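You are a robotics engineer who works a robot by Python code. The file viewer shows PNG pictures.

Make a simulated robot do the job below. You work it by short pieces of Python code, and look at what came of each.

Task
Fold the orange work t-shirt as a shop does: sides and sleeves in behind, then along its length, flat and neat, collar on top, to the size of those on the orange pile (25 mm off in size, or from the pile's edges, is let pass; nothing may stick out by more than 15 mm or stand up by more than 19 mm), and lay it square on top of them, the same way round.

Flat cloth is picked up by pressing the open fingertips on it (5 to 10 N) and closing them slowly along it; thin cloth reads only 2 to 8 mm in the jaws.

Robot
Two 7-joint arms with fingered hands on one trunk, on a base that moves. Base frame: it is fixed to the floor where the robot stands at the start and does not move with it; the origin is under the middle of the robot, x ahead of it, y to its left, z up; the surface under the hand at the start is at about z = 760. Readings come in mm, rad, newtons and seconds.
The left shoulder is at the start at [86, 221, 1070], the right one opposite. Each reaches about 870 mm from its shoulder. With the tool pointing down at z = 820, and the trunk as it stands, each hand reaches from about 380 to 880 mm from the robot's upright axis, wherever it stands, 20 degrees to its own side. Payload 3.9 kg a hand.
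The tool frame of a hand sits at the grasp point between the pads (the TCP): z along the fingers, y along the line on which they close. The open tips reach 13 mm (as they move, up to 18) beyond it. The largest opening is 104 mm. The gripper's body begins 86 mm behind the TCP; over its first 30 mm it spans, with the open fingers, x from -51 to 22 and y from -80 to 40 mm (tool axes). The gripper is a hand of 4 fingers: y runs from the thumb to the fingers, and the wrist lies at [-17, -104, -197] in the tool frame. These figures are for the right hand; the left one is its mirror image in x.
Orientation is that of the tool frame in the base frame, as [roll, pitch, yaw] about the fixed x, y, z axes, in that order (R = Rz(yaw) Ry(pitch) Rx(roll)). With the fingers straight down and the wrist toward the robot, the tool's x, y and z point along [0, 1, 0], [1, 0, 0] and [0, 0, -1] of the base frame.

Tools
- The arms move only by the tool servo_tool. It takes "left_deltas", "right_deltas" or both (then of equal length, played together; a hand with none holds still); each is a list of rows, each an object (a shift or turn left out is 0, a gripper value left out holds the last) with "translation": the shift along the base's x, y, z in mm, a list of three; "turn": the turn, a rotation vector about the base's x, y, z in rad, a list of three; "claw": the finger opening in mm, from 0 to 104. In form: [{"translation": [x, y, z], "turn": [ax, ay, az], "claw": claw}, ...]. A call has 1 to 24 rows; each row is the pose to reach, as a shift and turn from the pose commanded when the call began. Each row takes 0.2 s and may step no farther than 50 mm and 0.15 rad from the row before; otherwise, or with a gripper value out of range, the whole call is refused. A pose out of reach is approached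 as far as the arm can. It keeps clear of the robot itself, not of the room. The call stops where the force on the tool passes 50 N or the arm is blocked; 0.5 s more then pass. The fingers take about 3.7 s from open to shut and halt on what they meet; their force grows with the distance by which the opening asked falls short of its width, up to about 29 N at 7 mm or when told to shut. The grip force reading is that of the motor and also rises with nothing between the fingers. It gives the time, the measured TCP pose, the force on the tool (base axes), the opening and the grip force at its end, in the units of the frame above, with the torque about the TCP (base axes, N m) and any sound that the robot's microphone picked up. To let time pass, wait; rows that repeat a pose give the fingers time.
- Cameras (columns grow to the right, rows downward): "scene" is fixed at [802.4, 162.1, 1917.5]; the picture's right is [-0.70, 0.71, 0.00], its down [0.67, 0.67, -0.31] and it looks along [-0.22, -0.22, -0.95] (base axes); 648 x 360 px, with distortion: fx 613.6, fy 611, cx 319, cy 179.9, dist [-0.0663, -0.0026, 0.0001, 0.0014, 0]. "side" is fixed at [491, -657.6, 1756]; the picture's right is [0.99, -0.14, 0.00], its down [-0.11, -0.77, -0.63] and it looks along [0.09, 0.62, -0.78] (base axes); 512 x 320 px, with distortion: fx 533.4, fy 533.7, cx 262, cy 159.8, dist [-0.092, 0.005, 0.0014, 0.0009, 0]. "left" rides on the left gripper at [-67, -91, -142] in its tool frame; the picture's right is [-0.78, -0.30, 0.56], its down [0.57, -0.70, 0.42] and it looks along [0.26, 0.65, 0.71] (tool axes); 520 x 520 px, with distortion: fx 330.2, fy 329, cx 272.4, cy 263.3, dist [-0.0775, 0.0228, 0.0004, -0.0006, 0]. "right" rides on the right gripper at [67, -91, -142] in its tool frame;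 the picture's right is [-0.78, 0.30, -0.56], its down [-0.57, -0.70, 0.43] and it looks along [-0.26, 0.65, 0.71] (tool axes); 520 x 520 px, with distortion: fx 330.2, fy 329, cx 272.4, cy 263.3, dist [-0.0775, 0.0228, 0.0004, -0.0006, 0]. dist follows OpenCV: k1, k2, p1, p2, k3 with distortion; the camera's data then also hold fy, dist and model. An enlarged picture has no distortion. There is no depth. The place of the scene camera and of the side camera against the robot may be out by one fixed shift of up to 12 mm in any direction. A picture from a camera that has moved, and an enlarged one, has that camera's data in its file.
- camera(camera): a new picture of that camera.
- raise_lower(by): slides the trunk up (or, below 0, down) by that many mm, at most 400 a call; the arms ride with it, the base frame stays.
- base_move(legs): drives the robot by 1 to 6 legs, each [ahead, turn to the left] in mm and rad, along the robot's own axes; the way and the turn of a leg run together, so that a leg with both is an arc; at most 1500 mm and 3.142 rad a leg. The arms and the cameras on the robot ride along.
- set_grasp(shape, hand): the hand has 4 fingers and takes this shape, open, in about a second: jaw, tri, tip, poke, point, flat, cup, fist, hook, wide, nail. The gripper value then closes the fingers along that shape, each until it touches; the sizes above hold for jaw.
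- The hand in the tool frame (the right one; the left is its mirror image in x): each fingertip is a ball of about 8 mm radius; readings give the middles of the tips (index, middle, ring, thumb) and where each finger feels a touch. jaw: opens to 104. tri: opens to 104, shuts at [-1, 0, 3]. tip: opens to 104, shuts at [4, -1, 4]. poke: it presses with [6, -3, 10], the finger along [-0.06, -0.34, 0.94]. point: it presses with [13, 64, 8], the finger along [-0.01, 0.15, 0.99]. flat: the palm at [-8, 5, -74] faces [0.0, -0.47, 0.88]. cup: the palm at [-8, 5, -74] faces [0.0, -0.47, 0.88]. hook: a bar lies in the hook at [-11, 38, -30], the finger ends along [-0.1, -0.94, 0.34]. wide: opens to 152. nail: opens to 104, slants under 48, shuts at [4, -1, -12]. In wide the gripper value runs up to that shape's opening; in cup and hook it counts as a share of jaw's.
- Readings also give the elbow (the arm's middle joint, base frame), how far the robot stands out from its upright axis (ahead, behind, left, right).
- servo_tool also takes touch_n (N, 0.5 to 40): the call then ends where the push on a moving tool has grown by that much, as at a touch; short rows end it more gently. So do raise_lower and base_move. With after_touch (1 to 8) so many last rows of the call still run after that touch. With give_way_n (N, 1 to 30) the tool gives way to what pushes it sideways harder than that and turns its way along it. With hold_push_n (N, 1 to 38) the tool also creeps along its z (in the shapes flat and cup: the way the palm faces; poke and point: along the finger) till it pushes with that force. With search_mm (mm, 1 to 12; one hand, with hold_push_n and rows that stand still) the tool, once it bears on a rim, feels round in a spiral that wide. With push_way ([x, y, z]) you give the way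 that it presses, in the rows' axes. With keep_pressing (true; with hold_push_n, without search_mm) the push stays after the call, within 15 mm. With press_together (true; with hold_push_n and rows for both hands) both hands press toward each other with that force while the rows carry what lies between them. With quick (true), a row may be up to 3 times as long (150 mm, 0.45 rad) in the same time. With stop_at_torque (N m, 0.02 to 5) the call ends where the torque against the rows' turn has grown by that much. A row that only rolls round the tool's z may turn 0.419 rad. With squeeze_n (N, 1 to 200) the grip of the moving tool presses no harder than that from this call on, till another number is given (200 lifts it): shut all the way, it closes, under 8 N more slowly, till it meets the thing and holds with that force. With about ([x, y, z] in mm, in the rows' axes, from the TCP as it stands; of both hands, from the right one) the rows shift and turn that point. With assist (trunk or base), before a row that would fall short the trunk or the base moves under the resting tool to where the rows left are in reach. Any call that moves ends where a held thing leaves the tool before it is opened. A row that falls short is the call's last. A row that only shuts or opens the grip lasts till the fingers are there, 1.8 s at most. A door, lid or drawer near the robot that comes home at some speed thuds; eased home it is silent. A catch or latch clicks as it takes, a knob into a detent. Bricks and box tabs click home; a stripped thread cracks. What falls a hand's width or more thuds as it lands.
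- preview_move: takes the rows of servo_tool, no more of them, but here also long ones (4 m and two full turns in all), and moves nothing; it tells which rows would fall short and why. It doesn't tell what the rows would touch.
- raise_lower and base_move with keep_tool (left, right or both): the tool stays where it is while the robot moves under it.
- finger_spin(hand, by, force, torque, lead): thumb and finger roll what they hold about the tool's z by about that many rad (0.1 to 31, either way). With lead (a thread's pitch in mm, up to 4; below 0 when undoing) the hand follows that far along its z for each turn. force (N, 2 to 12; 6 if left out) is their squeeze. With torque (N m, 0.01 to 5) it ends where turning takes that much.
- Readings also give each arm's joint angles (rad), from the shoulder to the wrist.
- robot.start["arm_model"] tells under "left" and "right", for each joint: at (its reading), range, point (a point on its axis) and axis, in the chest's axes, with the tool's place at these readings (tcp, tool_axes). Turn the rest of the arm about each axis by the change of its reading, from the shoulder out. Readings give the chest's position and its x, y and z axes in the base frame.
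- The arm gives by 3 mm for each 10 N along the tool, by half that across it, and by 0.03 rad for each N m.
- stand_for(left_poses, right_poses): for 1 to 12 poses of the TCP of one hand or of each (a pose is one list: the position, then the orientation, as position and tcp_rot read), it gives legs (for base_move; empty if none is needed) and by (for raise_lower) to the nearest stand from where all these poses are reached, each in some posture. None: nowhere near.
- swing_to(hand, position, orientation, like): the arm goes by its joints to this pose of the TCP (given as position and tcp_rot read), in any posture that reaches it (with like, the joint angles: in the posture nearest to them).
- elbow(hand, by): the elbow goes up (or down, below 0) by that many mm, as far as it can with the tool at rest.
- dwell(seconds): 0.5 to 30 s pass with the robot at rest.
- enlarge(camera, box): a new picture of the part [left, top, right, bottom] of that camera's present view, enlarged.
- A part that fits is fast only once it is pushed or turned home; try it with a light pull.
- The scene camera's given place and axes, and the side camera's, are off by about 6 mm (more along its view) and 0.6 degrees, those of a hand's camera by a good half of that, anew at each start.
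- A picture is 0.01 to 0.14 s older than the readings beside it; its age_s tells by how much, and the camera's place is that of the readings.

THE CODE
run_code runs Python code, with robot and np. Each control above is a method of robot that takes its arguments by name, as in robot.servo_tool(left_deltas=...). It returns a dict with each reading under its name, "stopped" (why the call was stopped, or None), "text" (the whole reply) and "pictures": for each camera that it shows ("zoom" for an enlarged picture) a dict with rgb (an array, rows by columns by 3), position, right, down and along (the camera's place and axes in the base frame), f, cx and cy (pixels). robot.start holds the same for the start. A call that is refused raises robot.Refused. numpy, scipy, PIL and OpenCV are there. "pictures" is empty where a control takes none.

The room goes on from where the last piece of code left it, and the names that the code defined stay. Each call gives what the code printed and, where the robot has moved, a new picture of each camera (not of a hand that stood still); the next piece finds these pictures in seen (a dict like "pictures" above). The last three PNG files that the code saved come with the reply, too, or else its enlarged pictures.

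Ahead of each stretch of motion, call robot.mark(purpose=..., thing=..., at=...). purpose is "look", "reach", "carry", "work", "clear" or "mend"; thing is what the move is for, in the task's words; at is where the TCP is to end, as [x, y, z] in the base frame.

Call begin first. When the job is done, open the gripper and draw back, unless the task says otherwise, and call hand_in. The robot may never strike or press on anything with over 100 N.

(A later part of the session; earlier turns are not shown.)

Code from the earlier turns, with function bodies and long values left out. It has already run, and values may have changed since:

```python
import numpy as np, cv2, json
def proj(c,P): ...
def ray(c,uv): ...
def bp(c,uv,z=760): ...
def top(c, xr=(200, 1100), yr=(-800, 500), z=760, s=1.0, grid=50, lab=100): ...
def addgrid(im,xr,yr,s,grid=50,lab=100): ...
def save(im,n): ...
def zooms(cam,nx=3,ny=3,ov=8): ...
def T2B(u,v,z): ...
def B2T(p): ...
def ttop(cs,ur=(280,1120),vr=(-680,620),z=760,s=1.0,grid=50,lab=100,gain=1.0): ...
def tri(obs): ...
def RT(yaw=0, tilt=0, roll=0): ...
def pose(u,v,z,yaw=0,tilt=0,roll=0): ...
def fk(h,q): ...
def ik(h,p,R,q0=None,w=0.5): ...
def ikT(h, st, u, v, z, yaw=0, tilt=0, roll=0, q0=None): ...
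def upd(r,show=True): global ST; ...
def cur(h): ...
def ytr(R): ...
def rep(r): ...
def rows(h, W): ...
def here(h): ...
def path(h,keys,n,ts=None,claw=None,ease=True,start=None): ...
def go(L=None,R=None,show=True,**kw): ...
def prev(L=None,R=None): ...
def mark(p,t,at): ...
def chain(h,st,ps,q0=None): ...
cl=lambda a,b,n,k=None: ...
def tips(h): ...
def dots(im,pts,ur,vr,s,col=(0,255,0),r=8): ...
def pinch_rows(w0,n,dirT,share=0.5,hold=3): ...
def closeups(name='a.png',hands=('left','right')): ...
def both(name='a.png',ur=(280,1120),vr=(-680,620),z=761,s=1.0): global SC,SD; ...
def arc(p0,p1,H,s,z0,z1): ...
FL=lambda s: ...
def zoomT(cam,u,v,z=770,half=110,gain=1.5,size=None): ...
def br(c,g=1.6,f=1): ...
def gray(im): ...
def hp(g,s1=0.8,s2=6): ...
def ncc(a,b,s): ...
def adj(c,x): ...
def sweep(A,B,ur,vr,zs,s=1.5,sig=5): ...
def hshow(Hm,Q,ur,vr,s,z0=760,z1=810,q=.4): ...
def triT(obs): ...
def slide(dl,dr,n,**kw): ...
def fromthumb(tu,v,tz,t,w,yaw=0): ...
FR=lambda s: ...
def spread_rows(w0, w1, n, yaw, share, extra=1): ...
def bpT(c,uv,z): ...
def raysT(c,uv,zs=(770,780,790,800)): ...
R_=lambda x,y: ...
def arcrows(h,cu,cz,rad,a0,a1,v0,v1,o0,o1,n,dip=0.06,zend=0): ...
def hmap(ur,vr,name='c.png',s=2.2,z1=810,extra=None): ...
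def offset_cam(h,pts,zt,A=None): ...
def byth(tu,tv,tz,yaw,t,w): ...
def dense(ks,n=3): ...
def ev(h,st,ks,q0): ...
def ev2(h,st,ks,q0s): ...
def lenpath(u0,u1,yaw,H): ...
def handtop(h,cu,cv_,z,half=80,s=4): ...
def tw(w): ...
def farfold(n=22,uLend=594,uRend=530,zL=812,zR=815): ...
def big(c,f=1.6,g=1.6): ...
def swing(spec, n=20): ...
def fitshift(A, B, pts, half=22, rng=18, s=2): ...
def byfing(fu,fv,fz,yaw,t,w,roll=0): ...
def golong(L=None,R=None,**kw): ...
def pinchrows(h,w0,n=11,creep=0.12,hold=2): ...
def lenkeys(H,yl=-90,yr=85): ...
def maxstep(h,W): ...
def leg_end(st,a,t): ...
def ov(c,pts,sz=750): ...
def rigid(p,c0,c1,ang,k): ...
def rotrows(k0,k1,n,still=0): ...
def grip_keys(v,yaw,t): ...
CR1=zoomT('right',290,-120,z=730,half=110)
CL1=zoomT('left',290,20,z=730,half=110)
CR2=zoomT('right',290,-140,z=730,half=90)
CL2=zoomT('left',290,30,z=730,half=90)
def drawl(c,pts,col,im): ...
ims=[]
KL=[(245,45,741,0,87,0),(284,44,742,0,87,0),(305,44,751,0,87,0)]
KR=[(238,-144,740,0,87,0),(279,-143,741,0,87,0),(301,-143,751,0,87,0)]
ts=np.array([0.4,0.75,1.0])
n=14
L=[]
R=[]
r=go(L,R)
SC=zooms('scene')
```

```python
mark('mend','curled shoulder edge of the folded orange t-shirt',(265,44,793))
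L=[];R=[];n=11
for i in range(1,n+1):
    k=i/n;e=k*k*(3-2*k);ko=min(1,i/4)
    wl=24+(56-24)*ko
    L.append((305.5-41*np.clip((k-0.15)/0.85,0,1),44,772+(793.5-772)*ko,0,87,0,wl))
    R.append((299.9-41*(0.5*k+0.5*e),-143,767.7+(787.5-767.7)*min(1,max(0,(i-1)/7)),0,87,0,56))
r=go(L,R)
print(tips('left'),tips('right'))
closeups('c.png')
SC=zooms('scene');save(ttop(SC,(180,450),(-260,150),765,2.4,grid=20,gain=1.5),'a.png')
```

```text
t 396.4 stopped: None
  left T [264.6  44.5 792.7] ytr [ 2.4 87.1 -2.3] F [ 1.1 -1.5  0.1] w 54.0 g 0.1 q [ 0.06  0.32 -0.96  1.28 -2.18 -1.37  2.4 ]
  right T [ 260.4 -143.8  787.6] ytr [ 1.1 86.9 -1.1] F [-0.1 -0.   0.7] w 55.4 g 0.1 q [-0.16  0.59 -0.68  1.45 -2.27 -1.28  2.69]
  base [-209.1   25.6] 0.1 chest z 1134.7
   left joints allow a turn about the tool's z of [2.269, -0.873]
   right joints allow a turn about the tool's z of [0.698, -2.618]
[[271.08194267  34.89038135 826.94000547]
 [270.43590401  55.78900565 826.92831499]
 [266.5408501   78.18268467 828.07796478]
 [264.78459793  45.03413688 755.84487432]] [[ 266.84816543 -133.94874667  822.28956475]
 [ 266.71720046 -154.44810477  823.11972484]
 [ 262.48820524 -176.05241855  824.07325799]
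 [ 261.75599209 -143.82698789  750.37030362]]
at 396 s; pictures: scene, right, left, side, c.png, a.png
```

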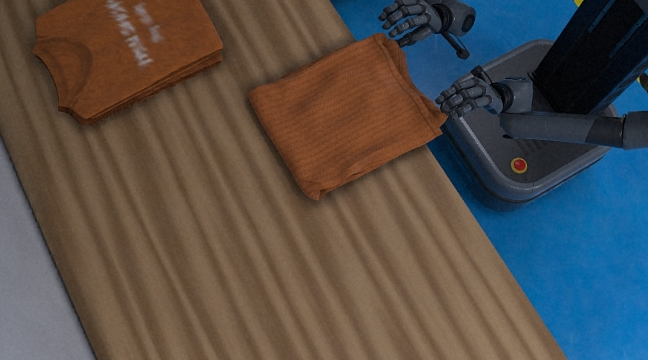

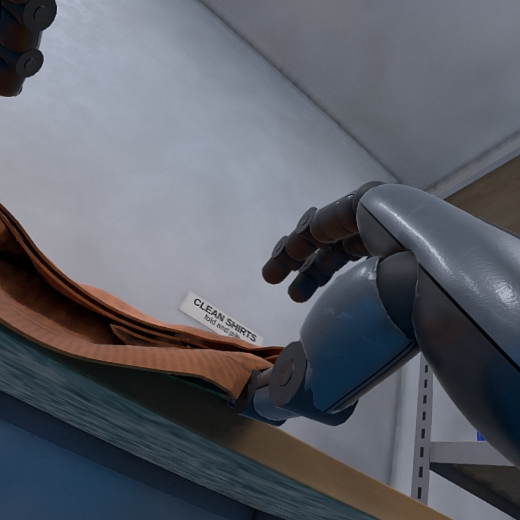

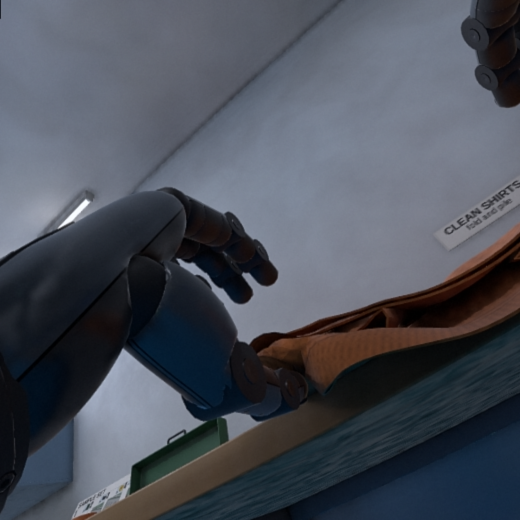

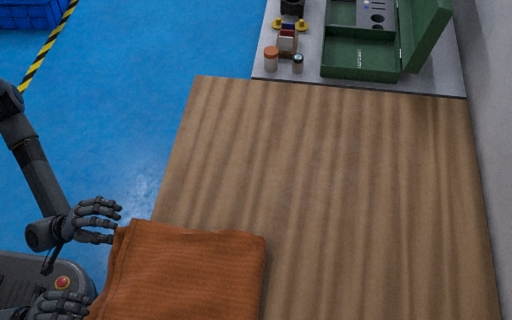

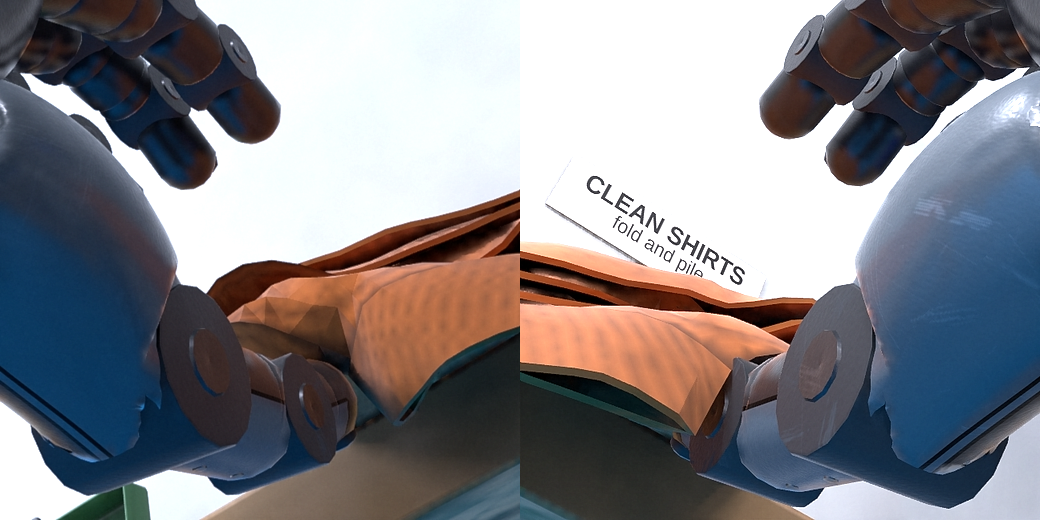

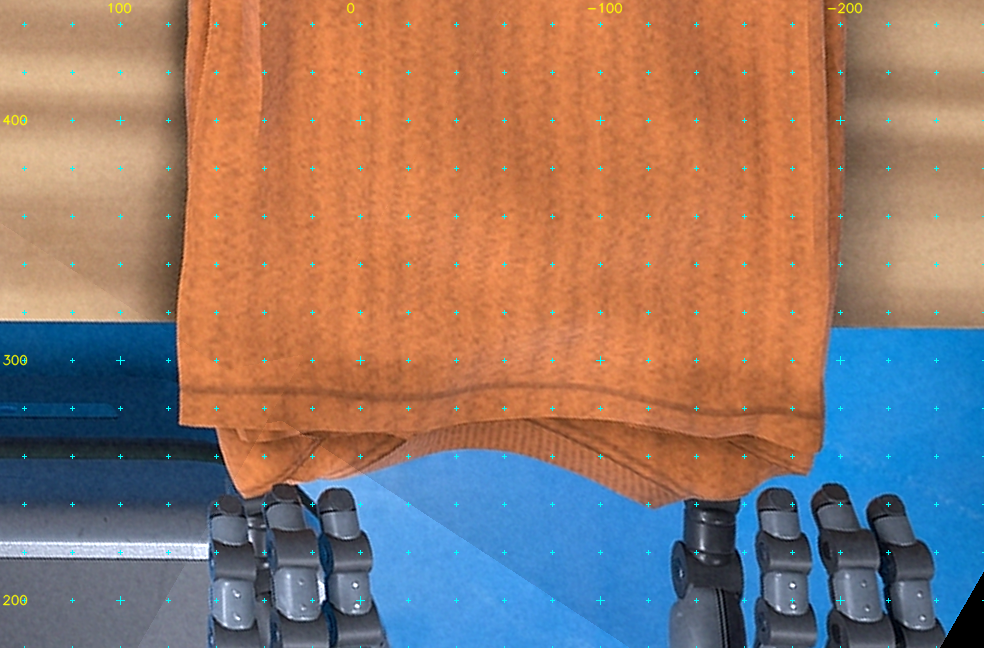

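```python
def pathR(h,keys,n,**k): return path(h,keys,n,**k)
KL=[byth(256,44,764,0,92,52),byth(257,44,778,0,97,50)]
KR=[byth(257,-143,759,0,92,52),byth(257,-143,772,0,97,50)]
L=path('left',KL,7,claw=50,start=np.r_[here('left')[:3],0,87,0]);R=path('right',KR,7,claw=50,start=np.r_[here('right')[:3],0,87,0])
ext=lambda v,z,u:[list(byth(u,v,z,0,97,50))]
r=prev(L+ext(44,766,304),R+ext(-143,760,298))
if 'every row is in reach' in r['text']:
    r=go(L,R)
    print(tips('left'),tips('right'))
    closeups('c.png')
    SC=zooms('scene');save(ttop(SC,(180,450),(-260,150),780,2.4,grid=20,gain=1.5),'a.png')
    save(np.clip(cv2.resize(zoomT('side',260,30,z=780,half=55)['rgb'],None,fx=2,fy=2)*1.5,0,255).astype(np.uint8),'b.png')
```

```text
every row is in reach
left fingertips at the last pose, as now bent (base frame): [[295.0, -46.0, 835.0], [301.0, -26.0, 835.0], [303.0, -4.0, 834.0], [304.0, -38.0, 763.0]]
right fingertips at the last pose, as now bent (base frame): [[245.0, -204.0, 829.0], [240.0, -224.0, 830.0], [231.0, -245.0, 829.0], [250.0, -216.0, 757.0]]
t 398.1 stopped: None
  left T [250.3  43.7 811.2] ytr [-179.5   83.3  179.5] F [ 1.4 -1.7 -0.2] w 49.3 g 0.1 q [ 0.1   0.3  -0.97  1.22 -2.27 -1.52  2.43]
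  right T [ 250.3 -142.5  805.4] ytr [-177.6   82.8  177.7] F [-0.4  0.1  0.6] w 49.7 g 0.1 q [-0.11  0.56 -0.69  1.36 -2.35 -1.46  2.74]
  base [-209.1   25.6] 0.1 chest z 1134.7
   left joints allow a turn about the tool's z of [2.443, -0.698]
   right joints allow a turn about the tool's z of [0.524, -2.618]
[[250.15960843  33.67361538 844.49563957]
 [250.70937558  54.97417509 844.07861174]
 [246.84820977  75.67470163 842.64000155]
 [255.7214756   43.84124347 778.20246517]] [[ 250.09332501 -132.57632387  838.59197128]
 [ 250.71003062 -153.88012978  839.56538166]
 [ 247.67105263 -175.28124058  838.36243977]
 [ 257.45640987 -143.42972227  772.53601981]]
at 398 s; pictures: scene, right, left, side, c.png, a.png, b.png
```

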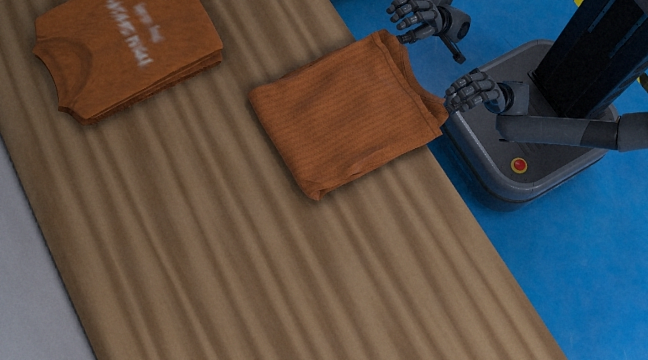

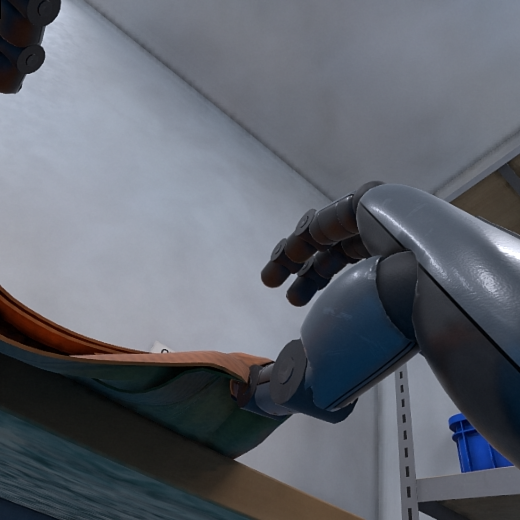

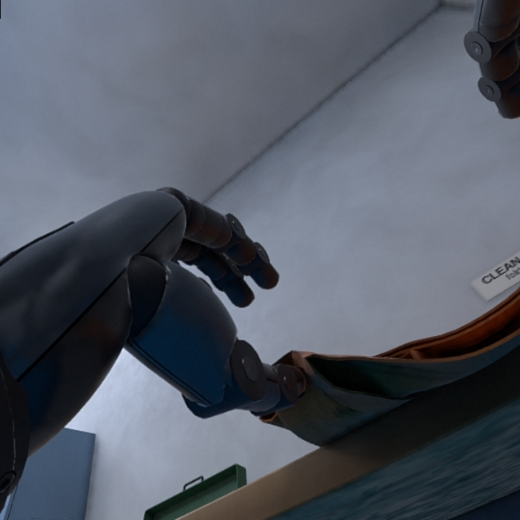

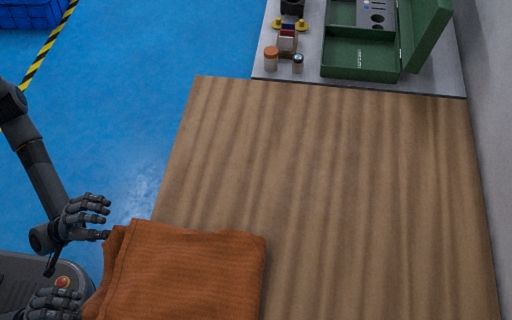

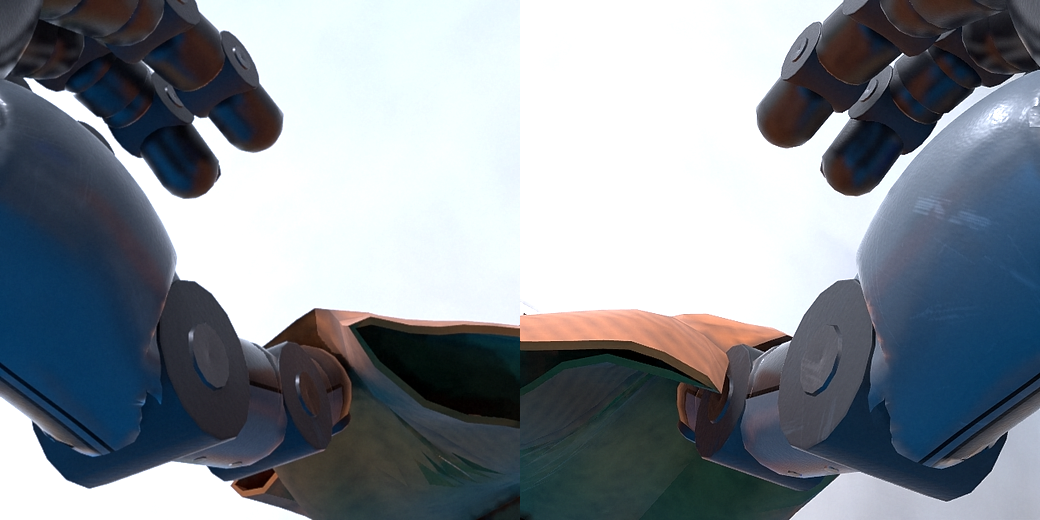

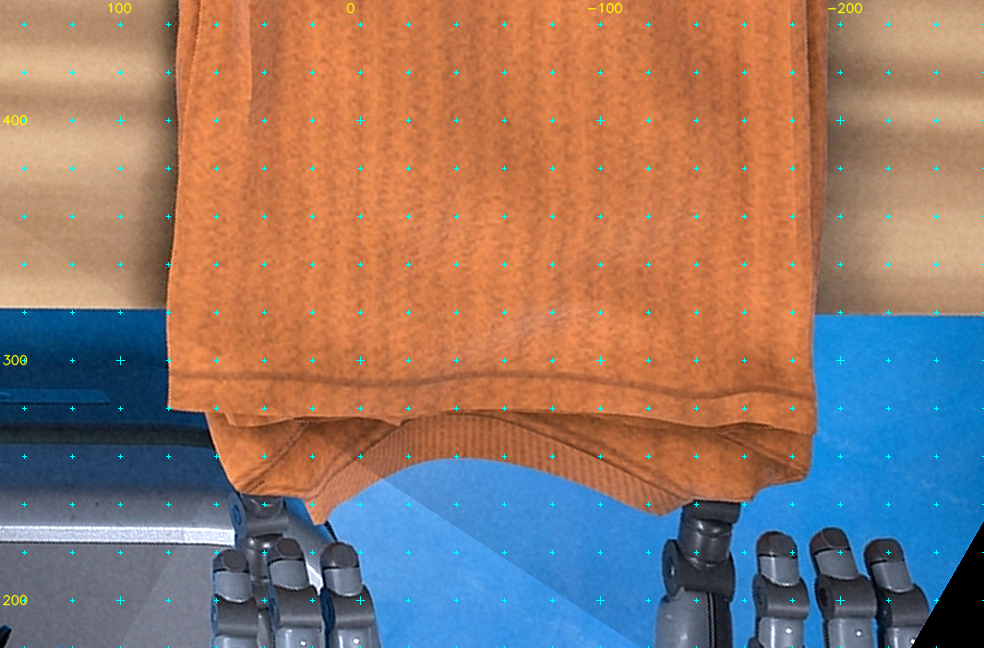

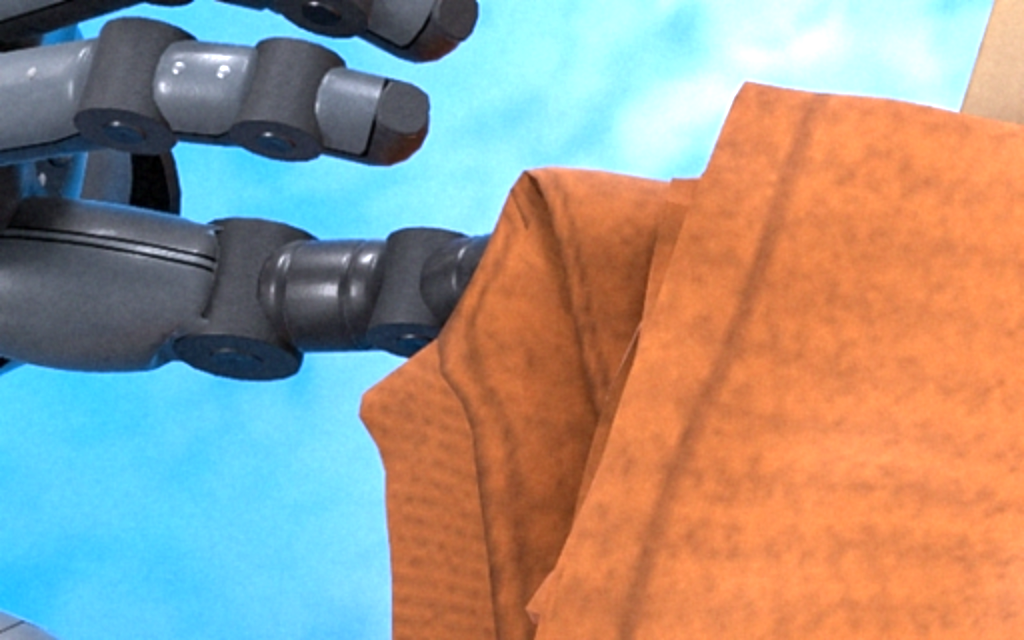

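```python
mark('reach','shoulders and hem of the folded orange t-shirt',(298,47,800))
sl=np.r_[here('left')[:3],0,97,0];sr=np.r_[here('right')[:3],0,97,0]
KL=[byth(272,46,780,0,97,48),byth(290,47,777,0,97,46),byth(304,47,771,0,97,44)]
KR=[byth(271,-148,774.5,0,97,48),byth(286,-149,771,0,97,46),byth(298.5,-149,765,0,97,44)]
L=path('left',KL,11,claw=list(np.linspace(49,44,11)),start=sl);R=path('right',KR,11,claw=list(np.linspace(49,44,11)),start=sr)
r=go(L,R)
print(tips('left'),tips('right'))
closeups('c.png')
SC=zooms('scene');save(ttop(SC,(180,450),(-260,150),780,2.4,grid=20,gain=1.5),'a.png')
save(np.clip(cv2.resize(zoomT('side',270,30,z=780,half=55)['rgb'],None,fx=2,fy=2)*1.5,0,255).astype(np.uint8),'b.png')
```

```text
t 400.8 stopped: None
  left T [295.5  46.7 802.3] ytr [-179.2   82.8  179.1] F [-1.1 -2.2  2.1] w 42.8 g 0.0 q [ 0.2   0.25 -0.94  1.05 -2.25 -1.52  2.51]
  right T [ 290.  -149.1  796.1] ytr [ 178.7   83.  -179.1] F [-2.   0.2  2.6] w 42.8 g 0.1 q [-0.02  0.5  -0.66  1.23 -2.36 -1.44  2.79]
  base [-209.1   25.6] 0.1 chest z 1135.0
   left joints allow a turn about the tool's z of [2.443, -0.524]
   right joints allow a turn about the tool's z of [0.349, -2.618]
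[[296.01138063  35.98027878 832.68018981]
 [295.57934314  58.08155194 832.46323829]
 [291.83398716  79.18889297 832.12788256]
 [301.70800069  47.0855289  775.05908309]] [[ 290.63439172 -139.49937218  826.58023122]
 [ 290.12230531 -159.69520237  827.37785929]
 [ 286.67124679 -181.27887541  825.80139067]
 [ 296.33974195 -149.45026161  767.66199314]]
at 402 s; pictures: scene, right, left, side, c.png, a.png, b.png
```

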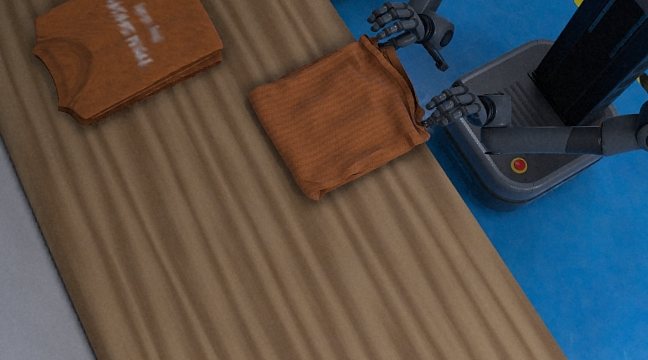

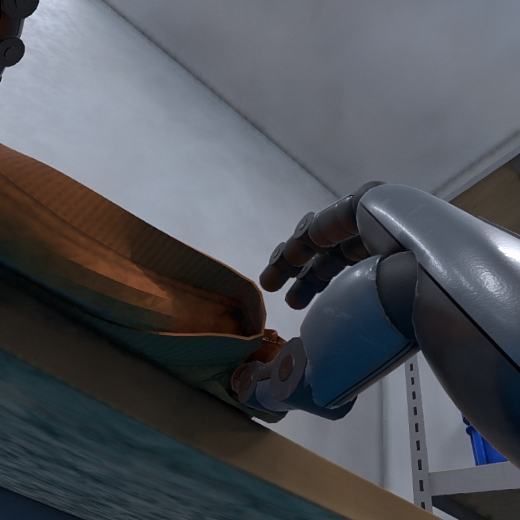

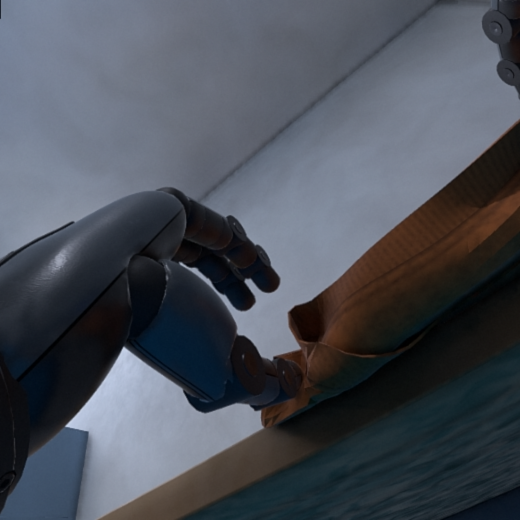

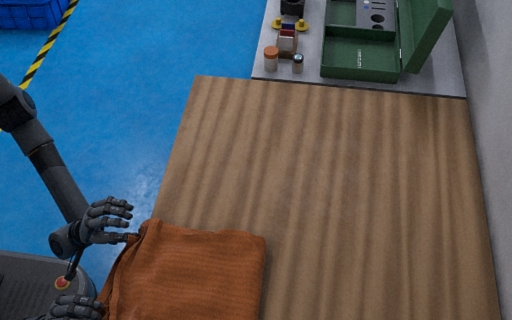

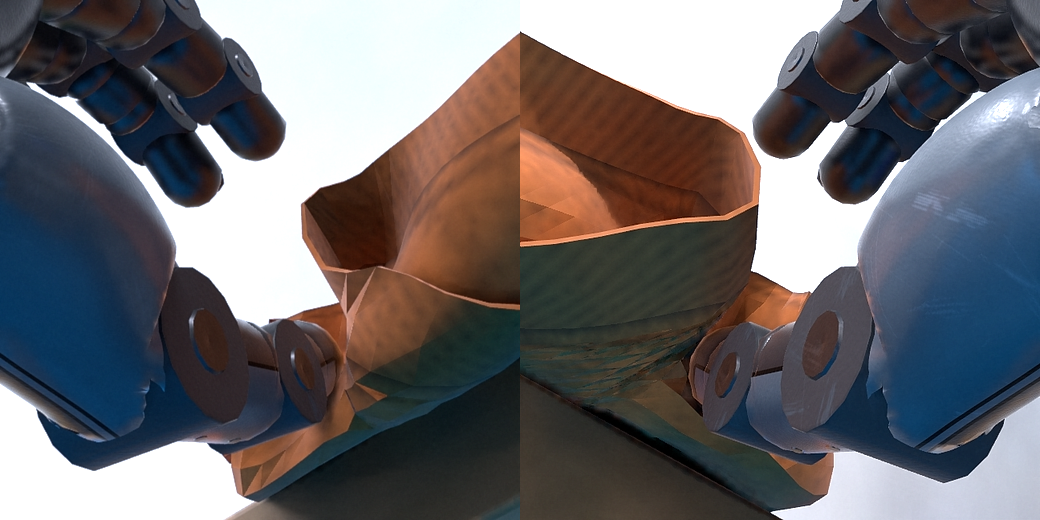

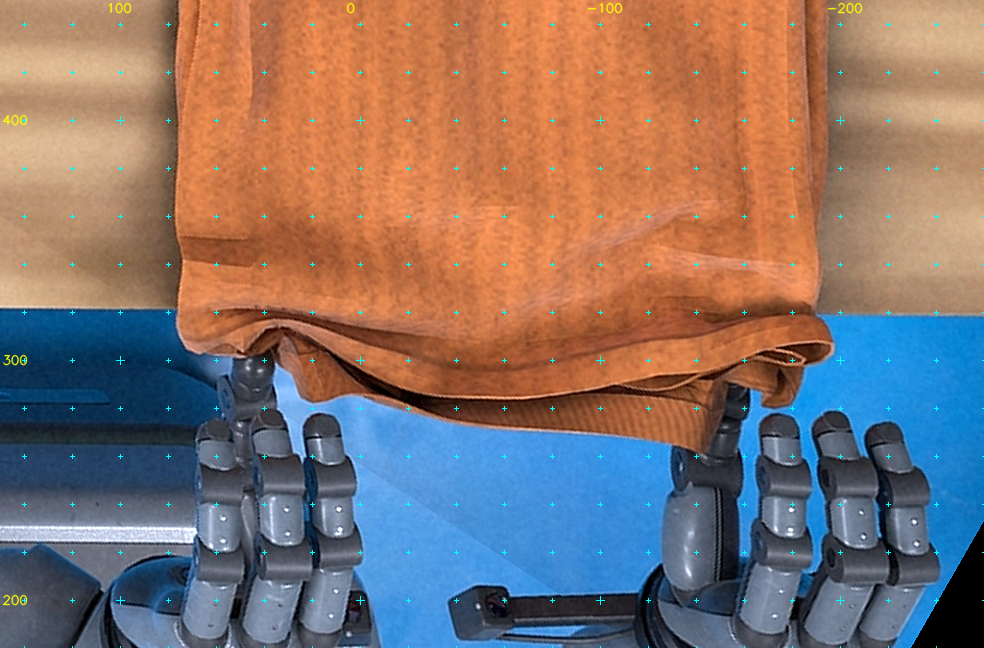

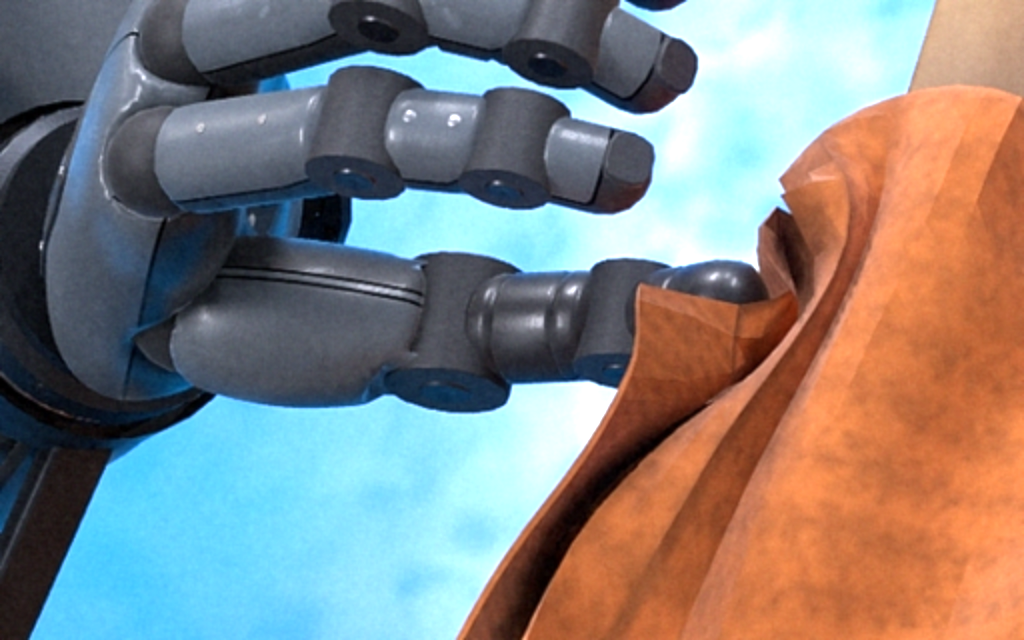

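```python
mark('mend','bunched shoulders of the folded orange t-shirt',(246,44,795))
sl=np.r_[here('left')[:3],0,97,0];sr=np.r_[here('right')[:3],0,97,0]
KL=[byth(290,47,779,0,97,44),byth(272,46,779,0,97,44),byth(255,45,770,0,97,44)]
KR=[byth(286,-149,772,0,97,44),byth(271,-148,773,0,97,44),byth(255,-146,764,0,97,44)]
L=path('left',KL,9,start=sl);R=path('right',KR,9,start=sr)
r=go(L,R)
print(tips('left'),tips('right'))
closeups('c.png')
SC=zooms('scene');save(ttop(SC,(180,450),(-260,150),775,2.4,grid=20,gain=1.5),'a.png')
save(np.clip(cv2.resize(zoomT('side',270,30,z=780,half=55)['rgb'],None,fx=2,fy=2)*1.5,0,255).astype(np.uint8),'b.png')
```

```text
t 404.6 stopped: None
  left T [249.3  44.9 800. ] ytr [-179.1   83.   179.1] F [ 1.4 -1.6  0. ] w 45.0 g 0.0 q [ 0.1   0.28 -0.96  1.16 -2.29 -1.55  2.46]
  right T [ 249.3 -146.   793.8] ytr [ 179.3   83.  -179.1] F [0.1 0.3 1.1] w 43.9 g 0.1 q [-0.1   0.55 -0.69  1.32 -2.37 -1.48  2.76]
  base [-209.1   25.6] 0.1 chest z 1135.6
   left joints allow a turn about the tool's z of [2.443, -0.698]
   right joints allow a turn about the tool's z of [0.349, -2.793]
[[249.908686    34.11199753 830.37798849]
 [249.43140601  56.2123584  830.16292287]
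 [245.64236291  77.31213588 829.84270016]
 [255.48208005  44.8340484  770.02954274]] [[ 249.79782832 -136.43882313  824.28023122]
 [ 249.46752267 -156.63844411  825.07785929]
 [ 246.21085435 -178.25230212  823.50139067]
 [ 256.23253393 -145.73975895  763.42485219]]
at 406 s; pictures: scene, right, left, side, c.png, a.png, b.png
```

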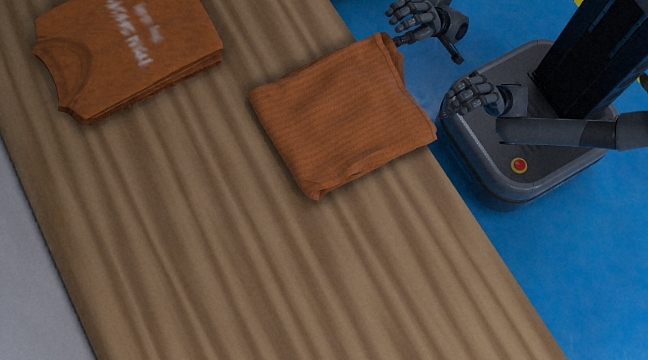

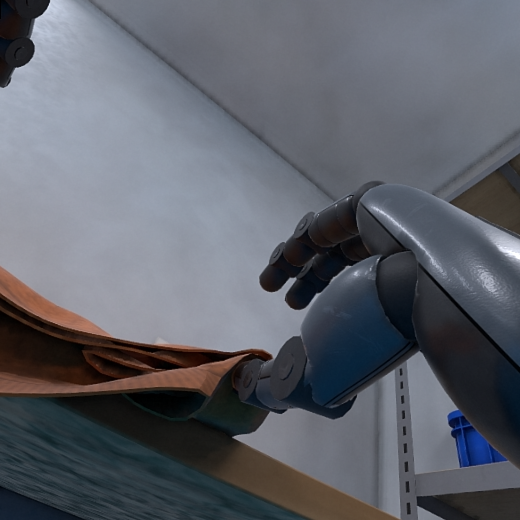

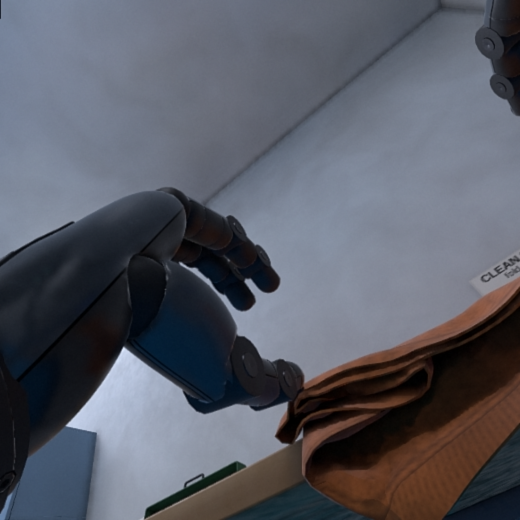

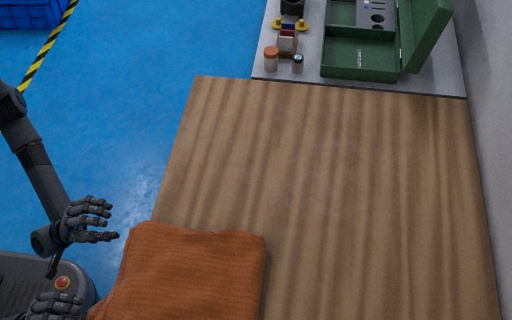

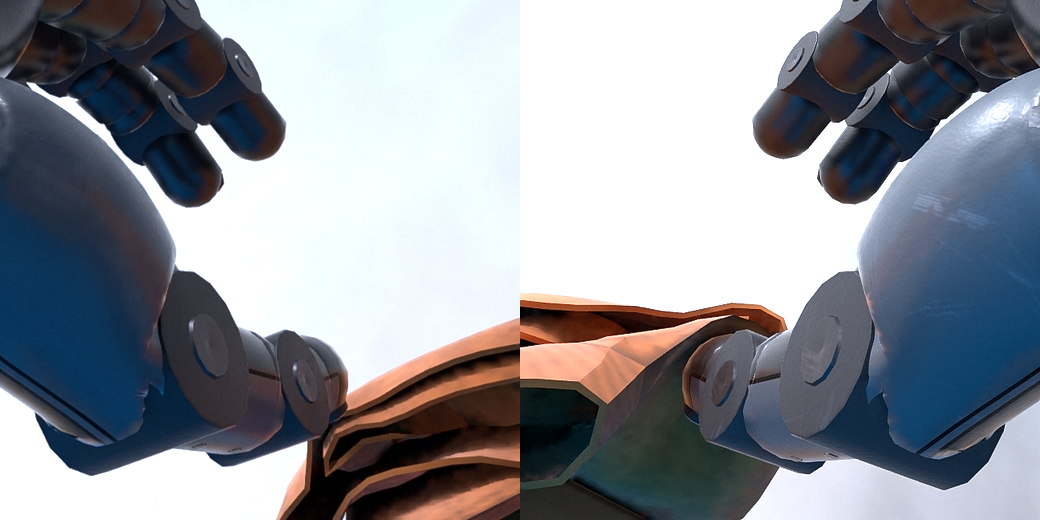

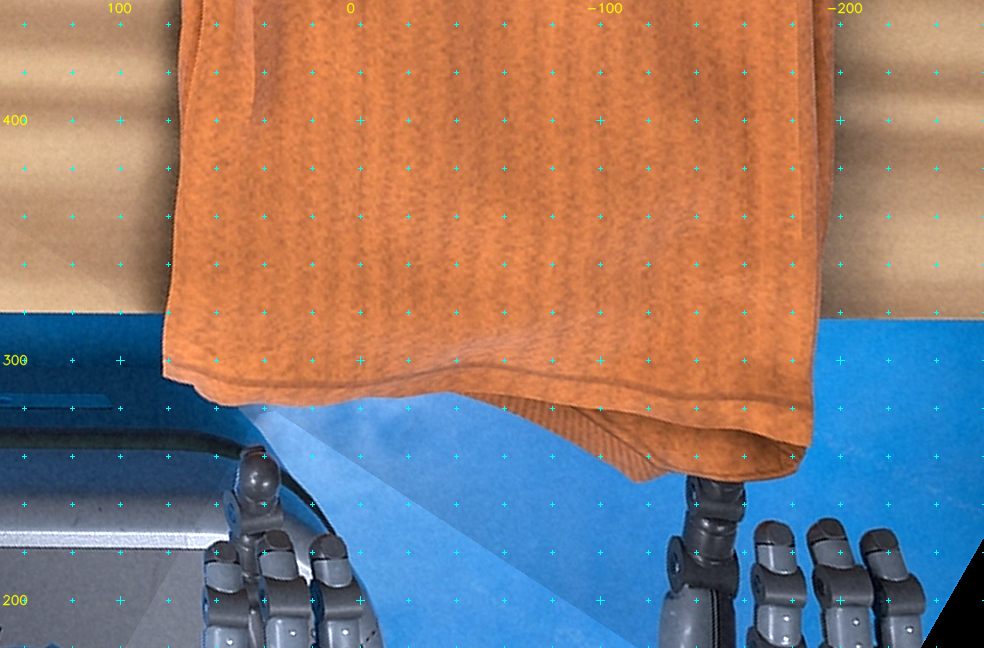

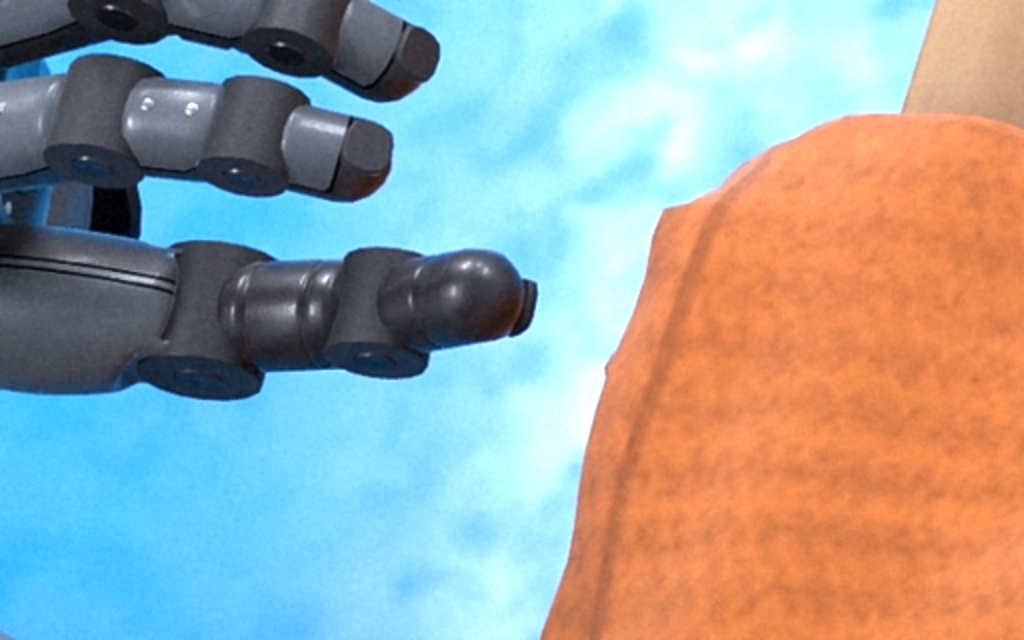

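```python
mark('reach','shoulders of the folded orange t-shirt',(240,44,735))
CL1=zoomT('left',290,25,z=725,half=70)
sl=np.r_[here('left')[:3],0,97,0];sr=np.r_[here('right')[:3],0,97,0]
KL=[byth(252,44,720,0,97,75),byth(254,44,676,0,97,96)]
KR=[byth(250,-147,718,0,97,75),byth(250,-149,674,0,97,96)]
cl=list(np.linspace(44,97,11)[1:])
L=path('left',KL,10,start=sl,claw=cl);R=path('right',KR,10,start=sr,claw=cl)
r=prev(L+[list(byth(335,44,690,0,97,96))],R+[list(byth(330,-149,688,0,97,96))])
if 'every row is in reach' in r['text']:
    r=go(L,R)
    print(tips('left'),tips('right'))
    CL2=zoomT('left',290,25,z=725,half=70);CR2=zoomT('right',285,-135,z=725,half=70)
    save(np.clip(np.hstack([CL1['rgb'],CL2['rgb'],CR2['rgb']])*2.0,0,255).astype(np.uint8),'a.png')
```

```text
every row is in reach
left fingertips at the last pose, as now bent (base frame): [[323.0, -53.0, 776.0], [329.0, -33.0, 776.0], [331.0, -12.0, 776.0], [332.0, -45.0, 715.0]]
right fingertips at the last pose, as now bent (base frame): [[273.0, -219.0, 775.0], [267.0, -238.0, 774.0], [258.0, -258.0, 774.0], [276.0, -229.0, 714.0]]
t 408.6 stopped: None
  left T [244.6  44.2 731.9] ytr [-179.2   82.9  179.1] F [ 1.7 -1.6 -0.1] w 93.6 g 0.1 q [ 0.17  0.12 -0.96  0.73 -2.31 -1.74  2.63]
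  right T [ 240.2 -148.4  730. ] ytr [-179.8   83.1 -180. ] F [0.1 0.3 1. ] w 93.2 g 0.0 q [-0.03  0.42 -0.72  0.98 -2.4  -1.65  2.88]
  base [-209.1   25.6] 0.1 chest z 1135.6
   left joints allow a turn about the tool's z of [2.618, -0.349]
   right joints allow a turn about the tool's z of [0.175, -2.967]
[[241.5248173   32.10428147 788.02812872]
 [242.04826275  54.60302764 788.23410325]
 [238.39247185  77.91158412 787.21607177]
 [253.36513281  43.90903383 675.2477459 ]] [[ 237.4606164  -135.99690631  785.88744625]
 [ 236.89979579 -159.09949122  785.50528042]
 [ 234.34480983 -182.31053045  785.78760101]
 [ 249.17821475 -149.94736033  674.0775508 ]]
at 409 s; pictures: scene, right, left, side, a.png
```

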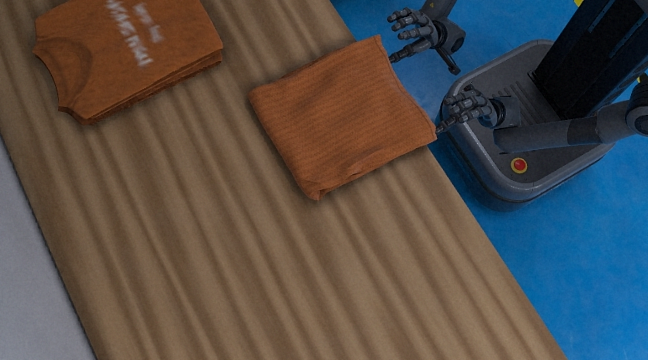

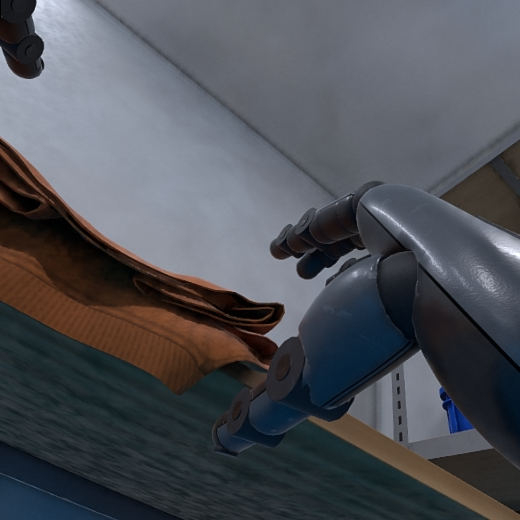

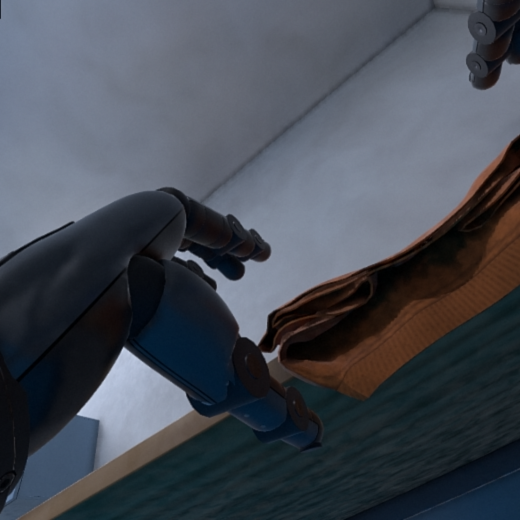

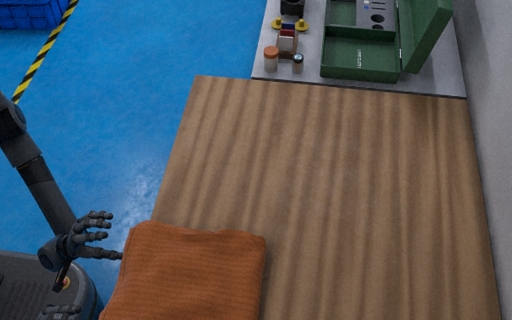

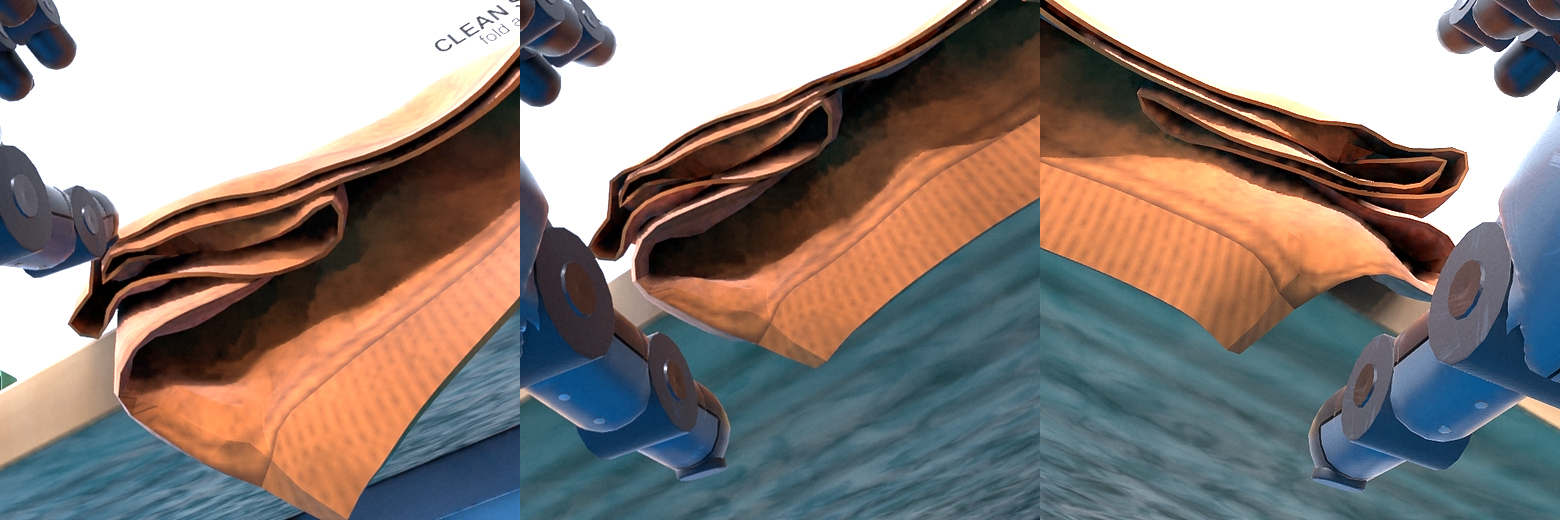

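```python
for nm,a,b in(('collar base',(262,488),(242,345)),('tip',(345,520),(300,367)),('sh corner',(118,398),(116,283)),('hem corner',(75,325),(72,247)),('flap edge',(345,205),(315,110))):
    print(nm,triT([(CL1,a),(CL2,b)]))
def ray(c,uv,us):
    d=c['along']+c['right']*(uv[0]-c['cx'])/c['f']+c['down']*(uv[1]-c['cy'])/c['f']
    p0=B2T(c['position']);p1=B2T(c['position']+d);dd=p1-p0
    return [np.round(p0+dd*(u-p0[0])/dd[0]).tolist() for u in us]
for nm,uv in(('R tip',(193,352)),('R base',(255,308)),('R seam mid',(325,277)),('R corner',(398,296)),('R hem corner',(426,155))):
    print(nm,ray(CR2,uv,(255,265,275,285,295)))
SC=zooms('scene');save(ttop(SC,(180,450),(-260,150),750,2.4,grid=20,gain=1.5),'a.png')
```

```text
collar base (array([302.9,  44.8, 710. ]), [array([ 6. , -1.6]), array([-5.3,  1.6])])
tip (array([310.1,  32.1, 699.7]), [array([-0.6,  0.1]), array([ 0.6, -0.2])])
sh corner (array([283.8,  68.4, 737.1]), [array([ 5.2, -1.2]), array([-4.7,  1. ])])
hem corner (array([293.8,  84.6, 764.9]), [array([-0.5,  0.1]), array([ 0.5, -0.1])])
flap edge (array([295.1, -10.6, 758.4]), [array([-0.4,  0.2]), array([ 0.4, -0.2])])
R tip [[255.0, -120.0, 680.0], [265.0, -122.0, 684.0], [275.0, -125.0, 688.0], [285.0, -128.0, 692.0], [295.0, -130.0, 696.0]]
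R base [[255.0, -128.0, 695.0], [265.0, -131.0, 700.0], [275.0, -135.0, 704.0], [285.0, -138.0, 709.0], [295.0, -141.0, 714.0]]
R seam mid [[255.0, -141.0, 710.0], [265.0, -146.0, 716.0], [275.0, -150.0, 722.0], [285.0, -154.0, 728.0], [295.0, -158.0, 734.0]]
R corner [[255.0, -162.0, 716.0], [265.0, -168.0, 723.0], [275.0, -173.0, 729.0], [285.0, -179.0, 736.0], [295.0, -184.0, 742.0]]
R hem corner [[255.0, -159.0, 763.0], [265.0, -165.0, 773.0], [275.0, -170.0, 782.0], [285.0, -175.0, 792.0], [295.0, -181.0, 801.0]]
at 409 s; pictures: a.png
```

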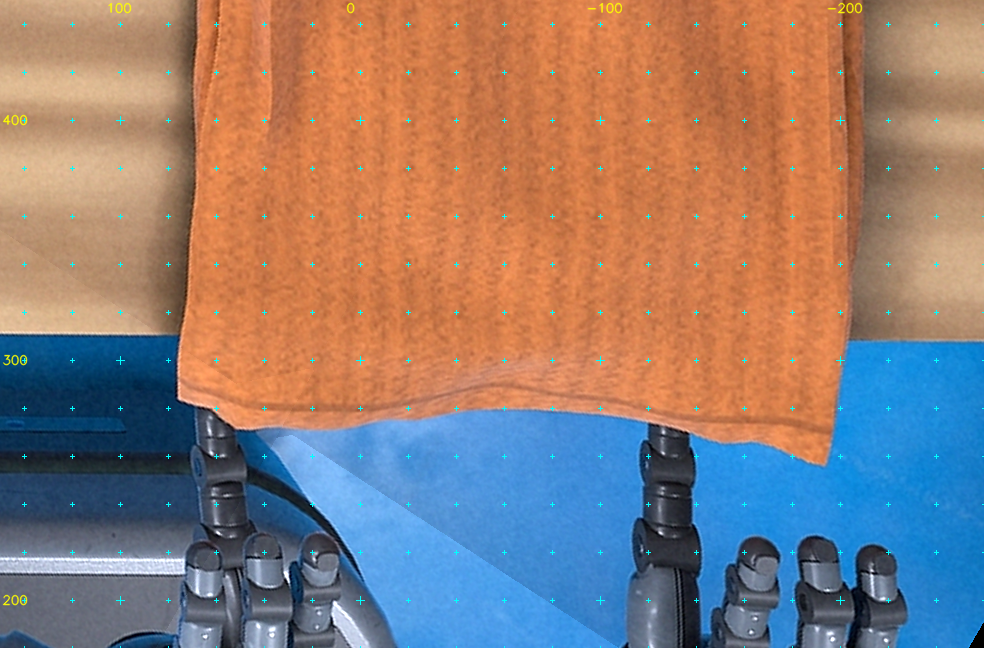

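```python
mark('reach','shoulders of the folded orange t-shirt',(347,52,764))
sl=np.r_[here('left')[:3],0,97,0];sr=np.r_[here('right')[:3],0,97,0]
KL=[byth(285,52,689,0,94,96),byth(338,52,691,0,90,96),byth(345,52,708,0,85,96)]
KR=[byth(268,-151,692,0,94,96),byth(315,-151,694,0,90,96),byth(322,-151,711,0,85,96)]
ts=np.array([0.33,0.74,1.0])
L=path('left',KL,14,start=sl,ts=ts);R=path('right',KR,14,start=sr,ts=ts)
r=prev(L,R)
if 'every row is in reach' in r['text']:
    r=go(L,R)
    print(tips('left'),tips('right'))
    ims=[robot.enlarge(camera=h,box=b)['pictures']['zoom']['rgb'] for h,b in(('left',[170,260,400,490]),('right',[135,260,365,490]))]
    save(np.clip(np.hstack([cv2.resize(i,(750,750)) for i in ims])*2.2,0,255).astype(np.uint8),'c.png')
    save(np.clip(cv2.resize(zoomT('side',290,30,z=740,half=60)['rgb'],None,fx=2,fy=2)*1.5,0,255).astype(np.uint8),'b.png')
```

```text
every row is in reach
left fingertips at the last pose, as now bent (base frame): [[354.0, -55.0, 820.0], [360.0, -33.0, 820.0], [363.0, -10.0, 821.0], [345.0, -41.0, 708.0]]
right fingertips at the last pose, as now bent (base frame): [[285.0, -222.0, 824.0], [279.0, -244.0, 824.0], [269.0, -266.0, 824.0], [270.0, -231.0, 711.0]]
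t 412.2 stopped: None
  left T [346.7  52.7 765.3] ytr [ 0.8 84.9 -0.6] F [ 1.  -1.3  0.1] w 93.6 g 0.0 q [ 0.22  0.22 -0.87  0.99 -2.16 -1.32  2.54]
  right T [ 324.1 -151.7  767.6] ytr [ 0.2 84.8 -0.6] F [-0.6  0.2  0.6] w 93.2 g 0.1 q [ 0.01  0.54 -0.69  1.25 -2.22 -1.24  2.74]
  base [-209.1   25.6] 0.1 chest z 1134.9
   left joints allow a turn about the tool's z of [2.443, -0.698]
   right joints allow a turn about the tool's z of [0.524, -2.793]
[[355.58942217  40.83032006 820.84148494]
 [356.02346144  63.33188777 820.87404461]
 [352.10967033  86.61906225 820.59165493]
 [343.25873993  52.27768158 708.07680878]] [[ 333.3919719  -139.36538753  822.78224109]
 [ 332.48830194 -162.4592932   822.57034216]
 [ 329.773785   -185.63807833  823.42784897]
 [ 321.15362751 -153.38258221  711.03649764]]
at 412 s; pictures: scene, right, left, side, c.png, b.png
```

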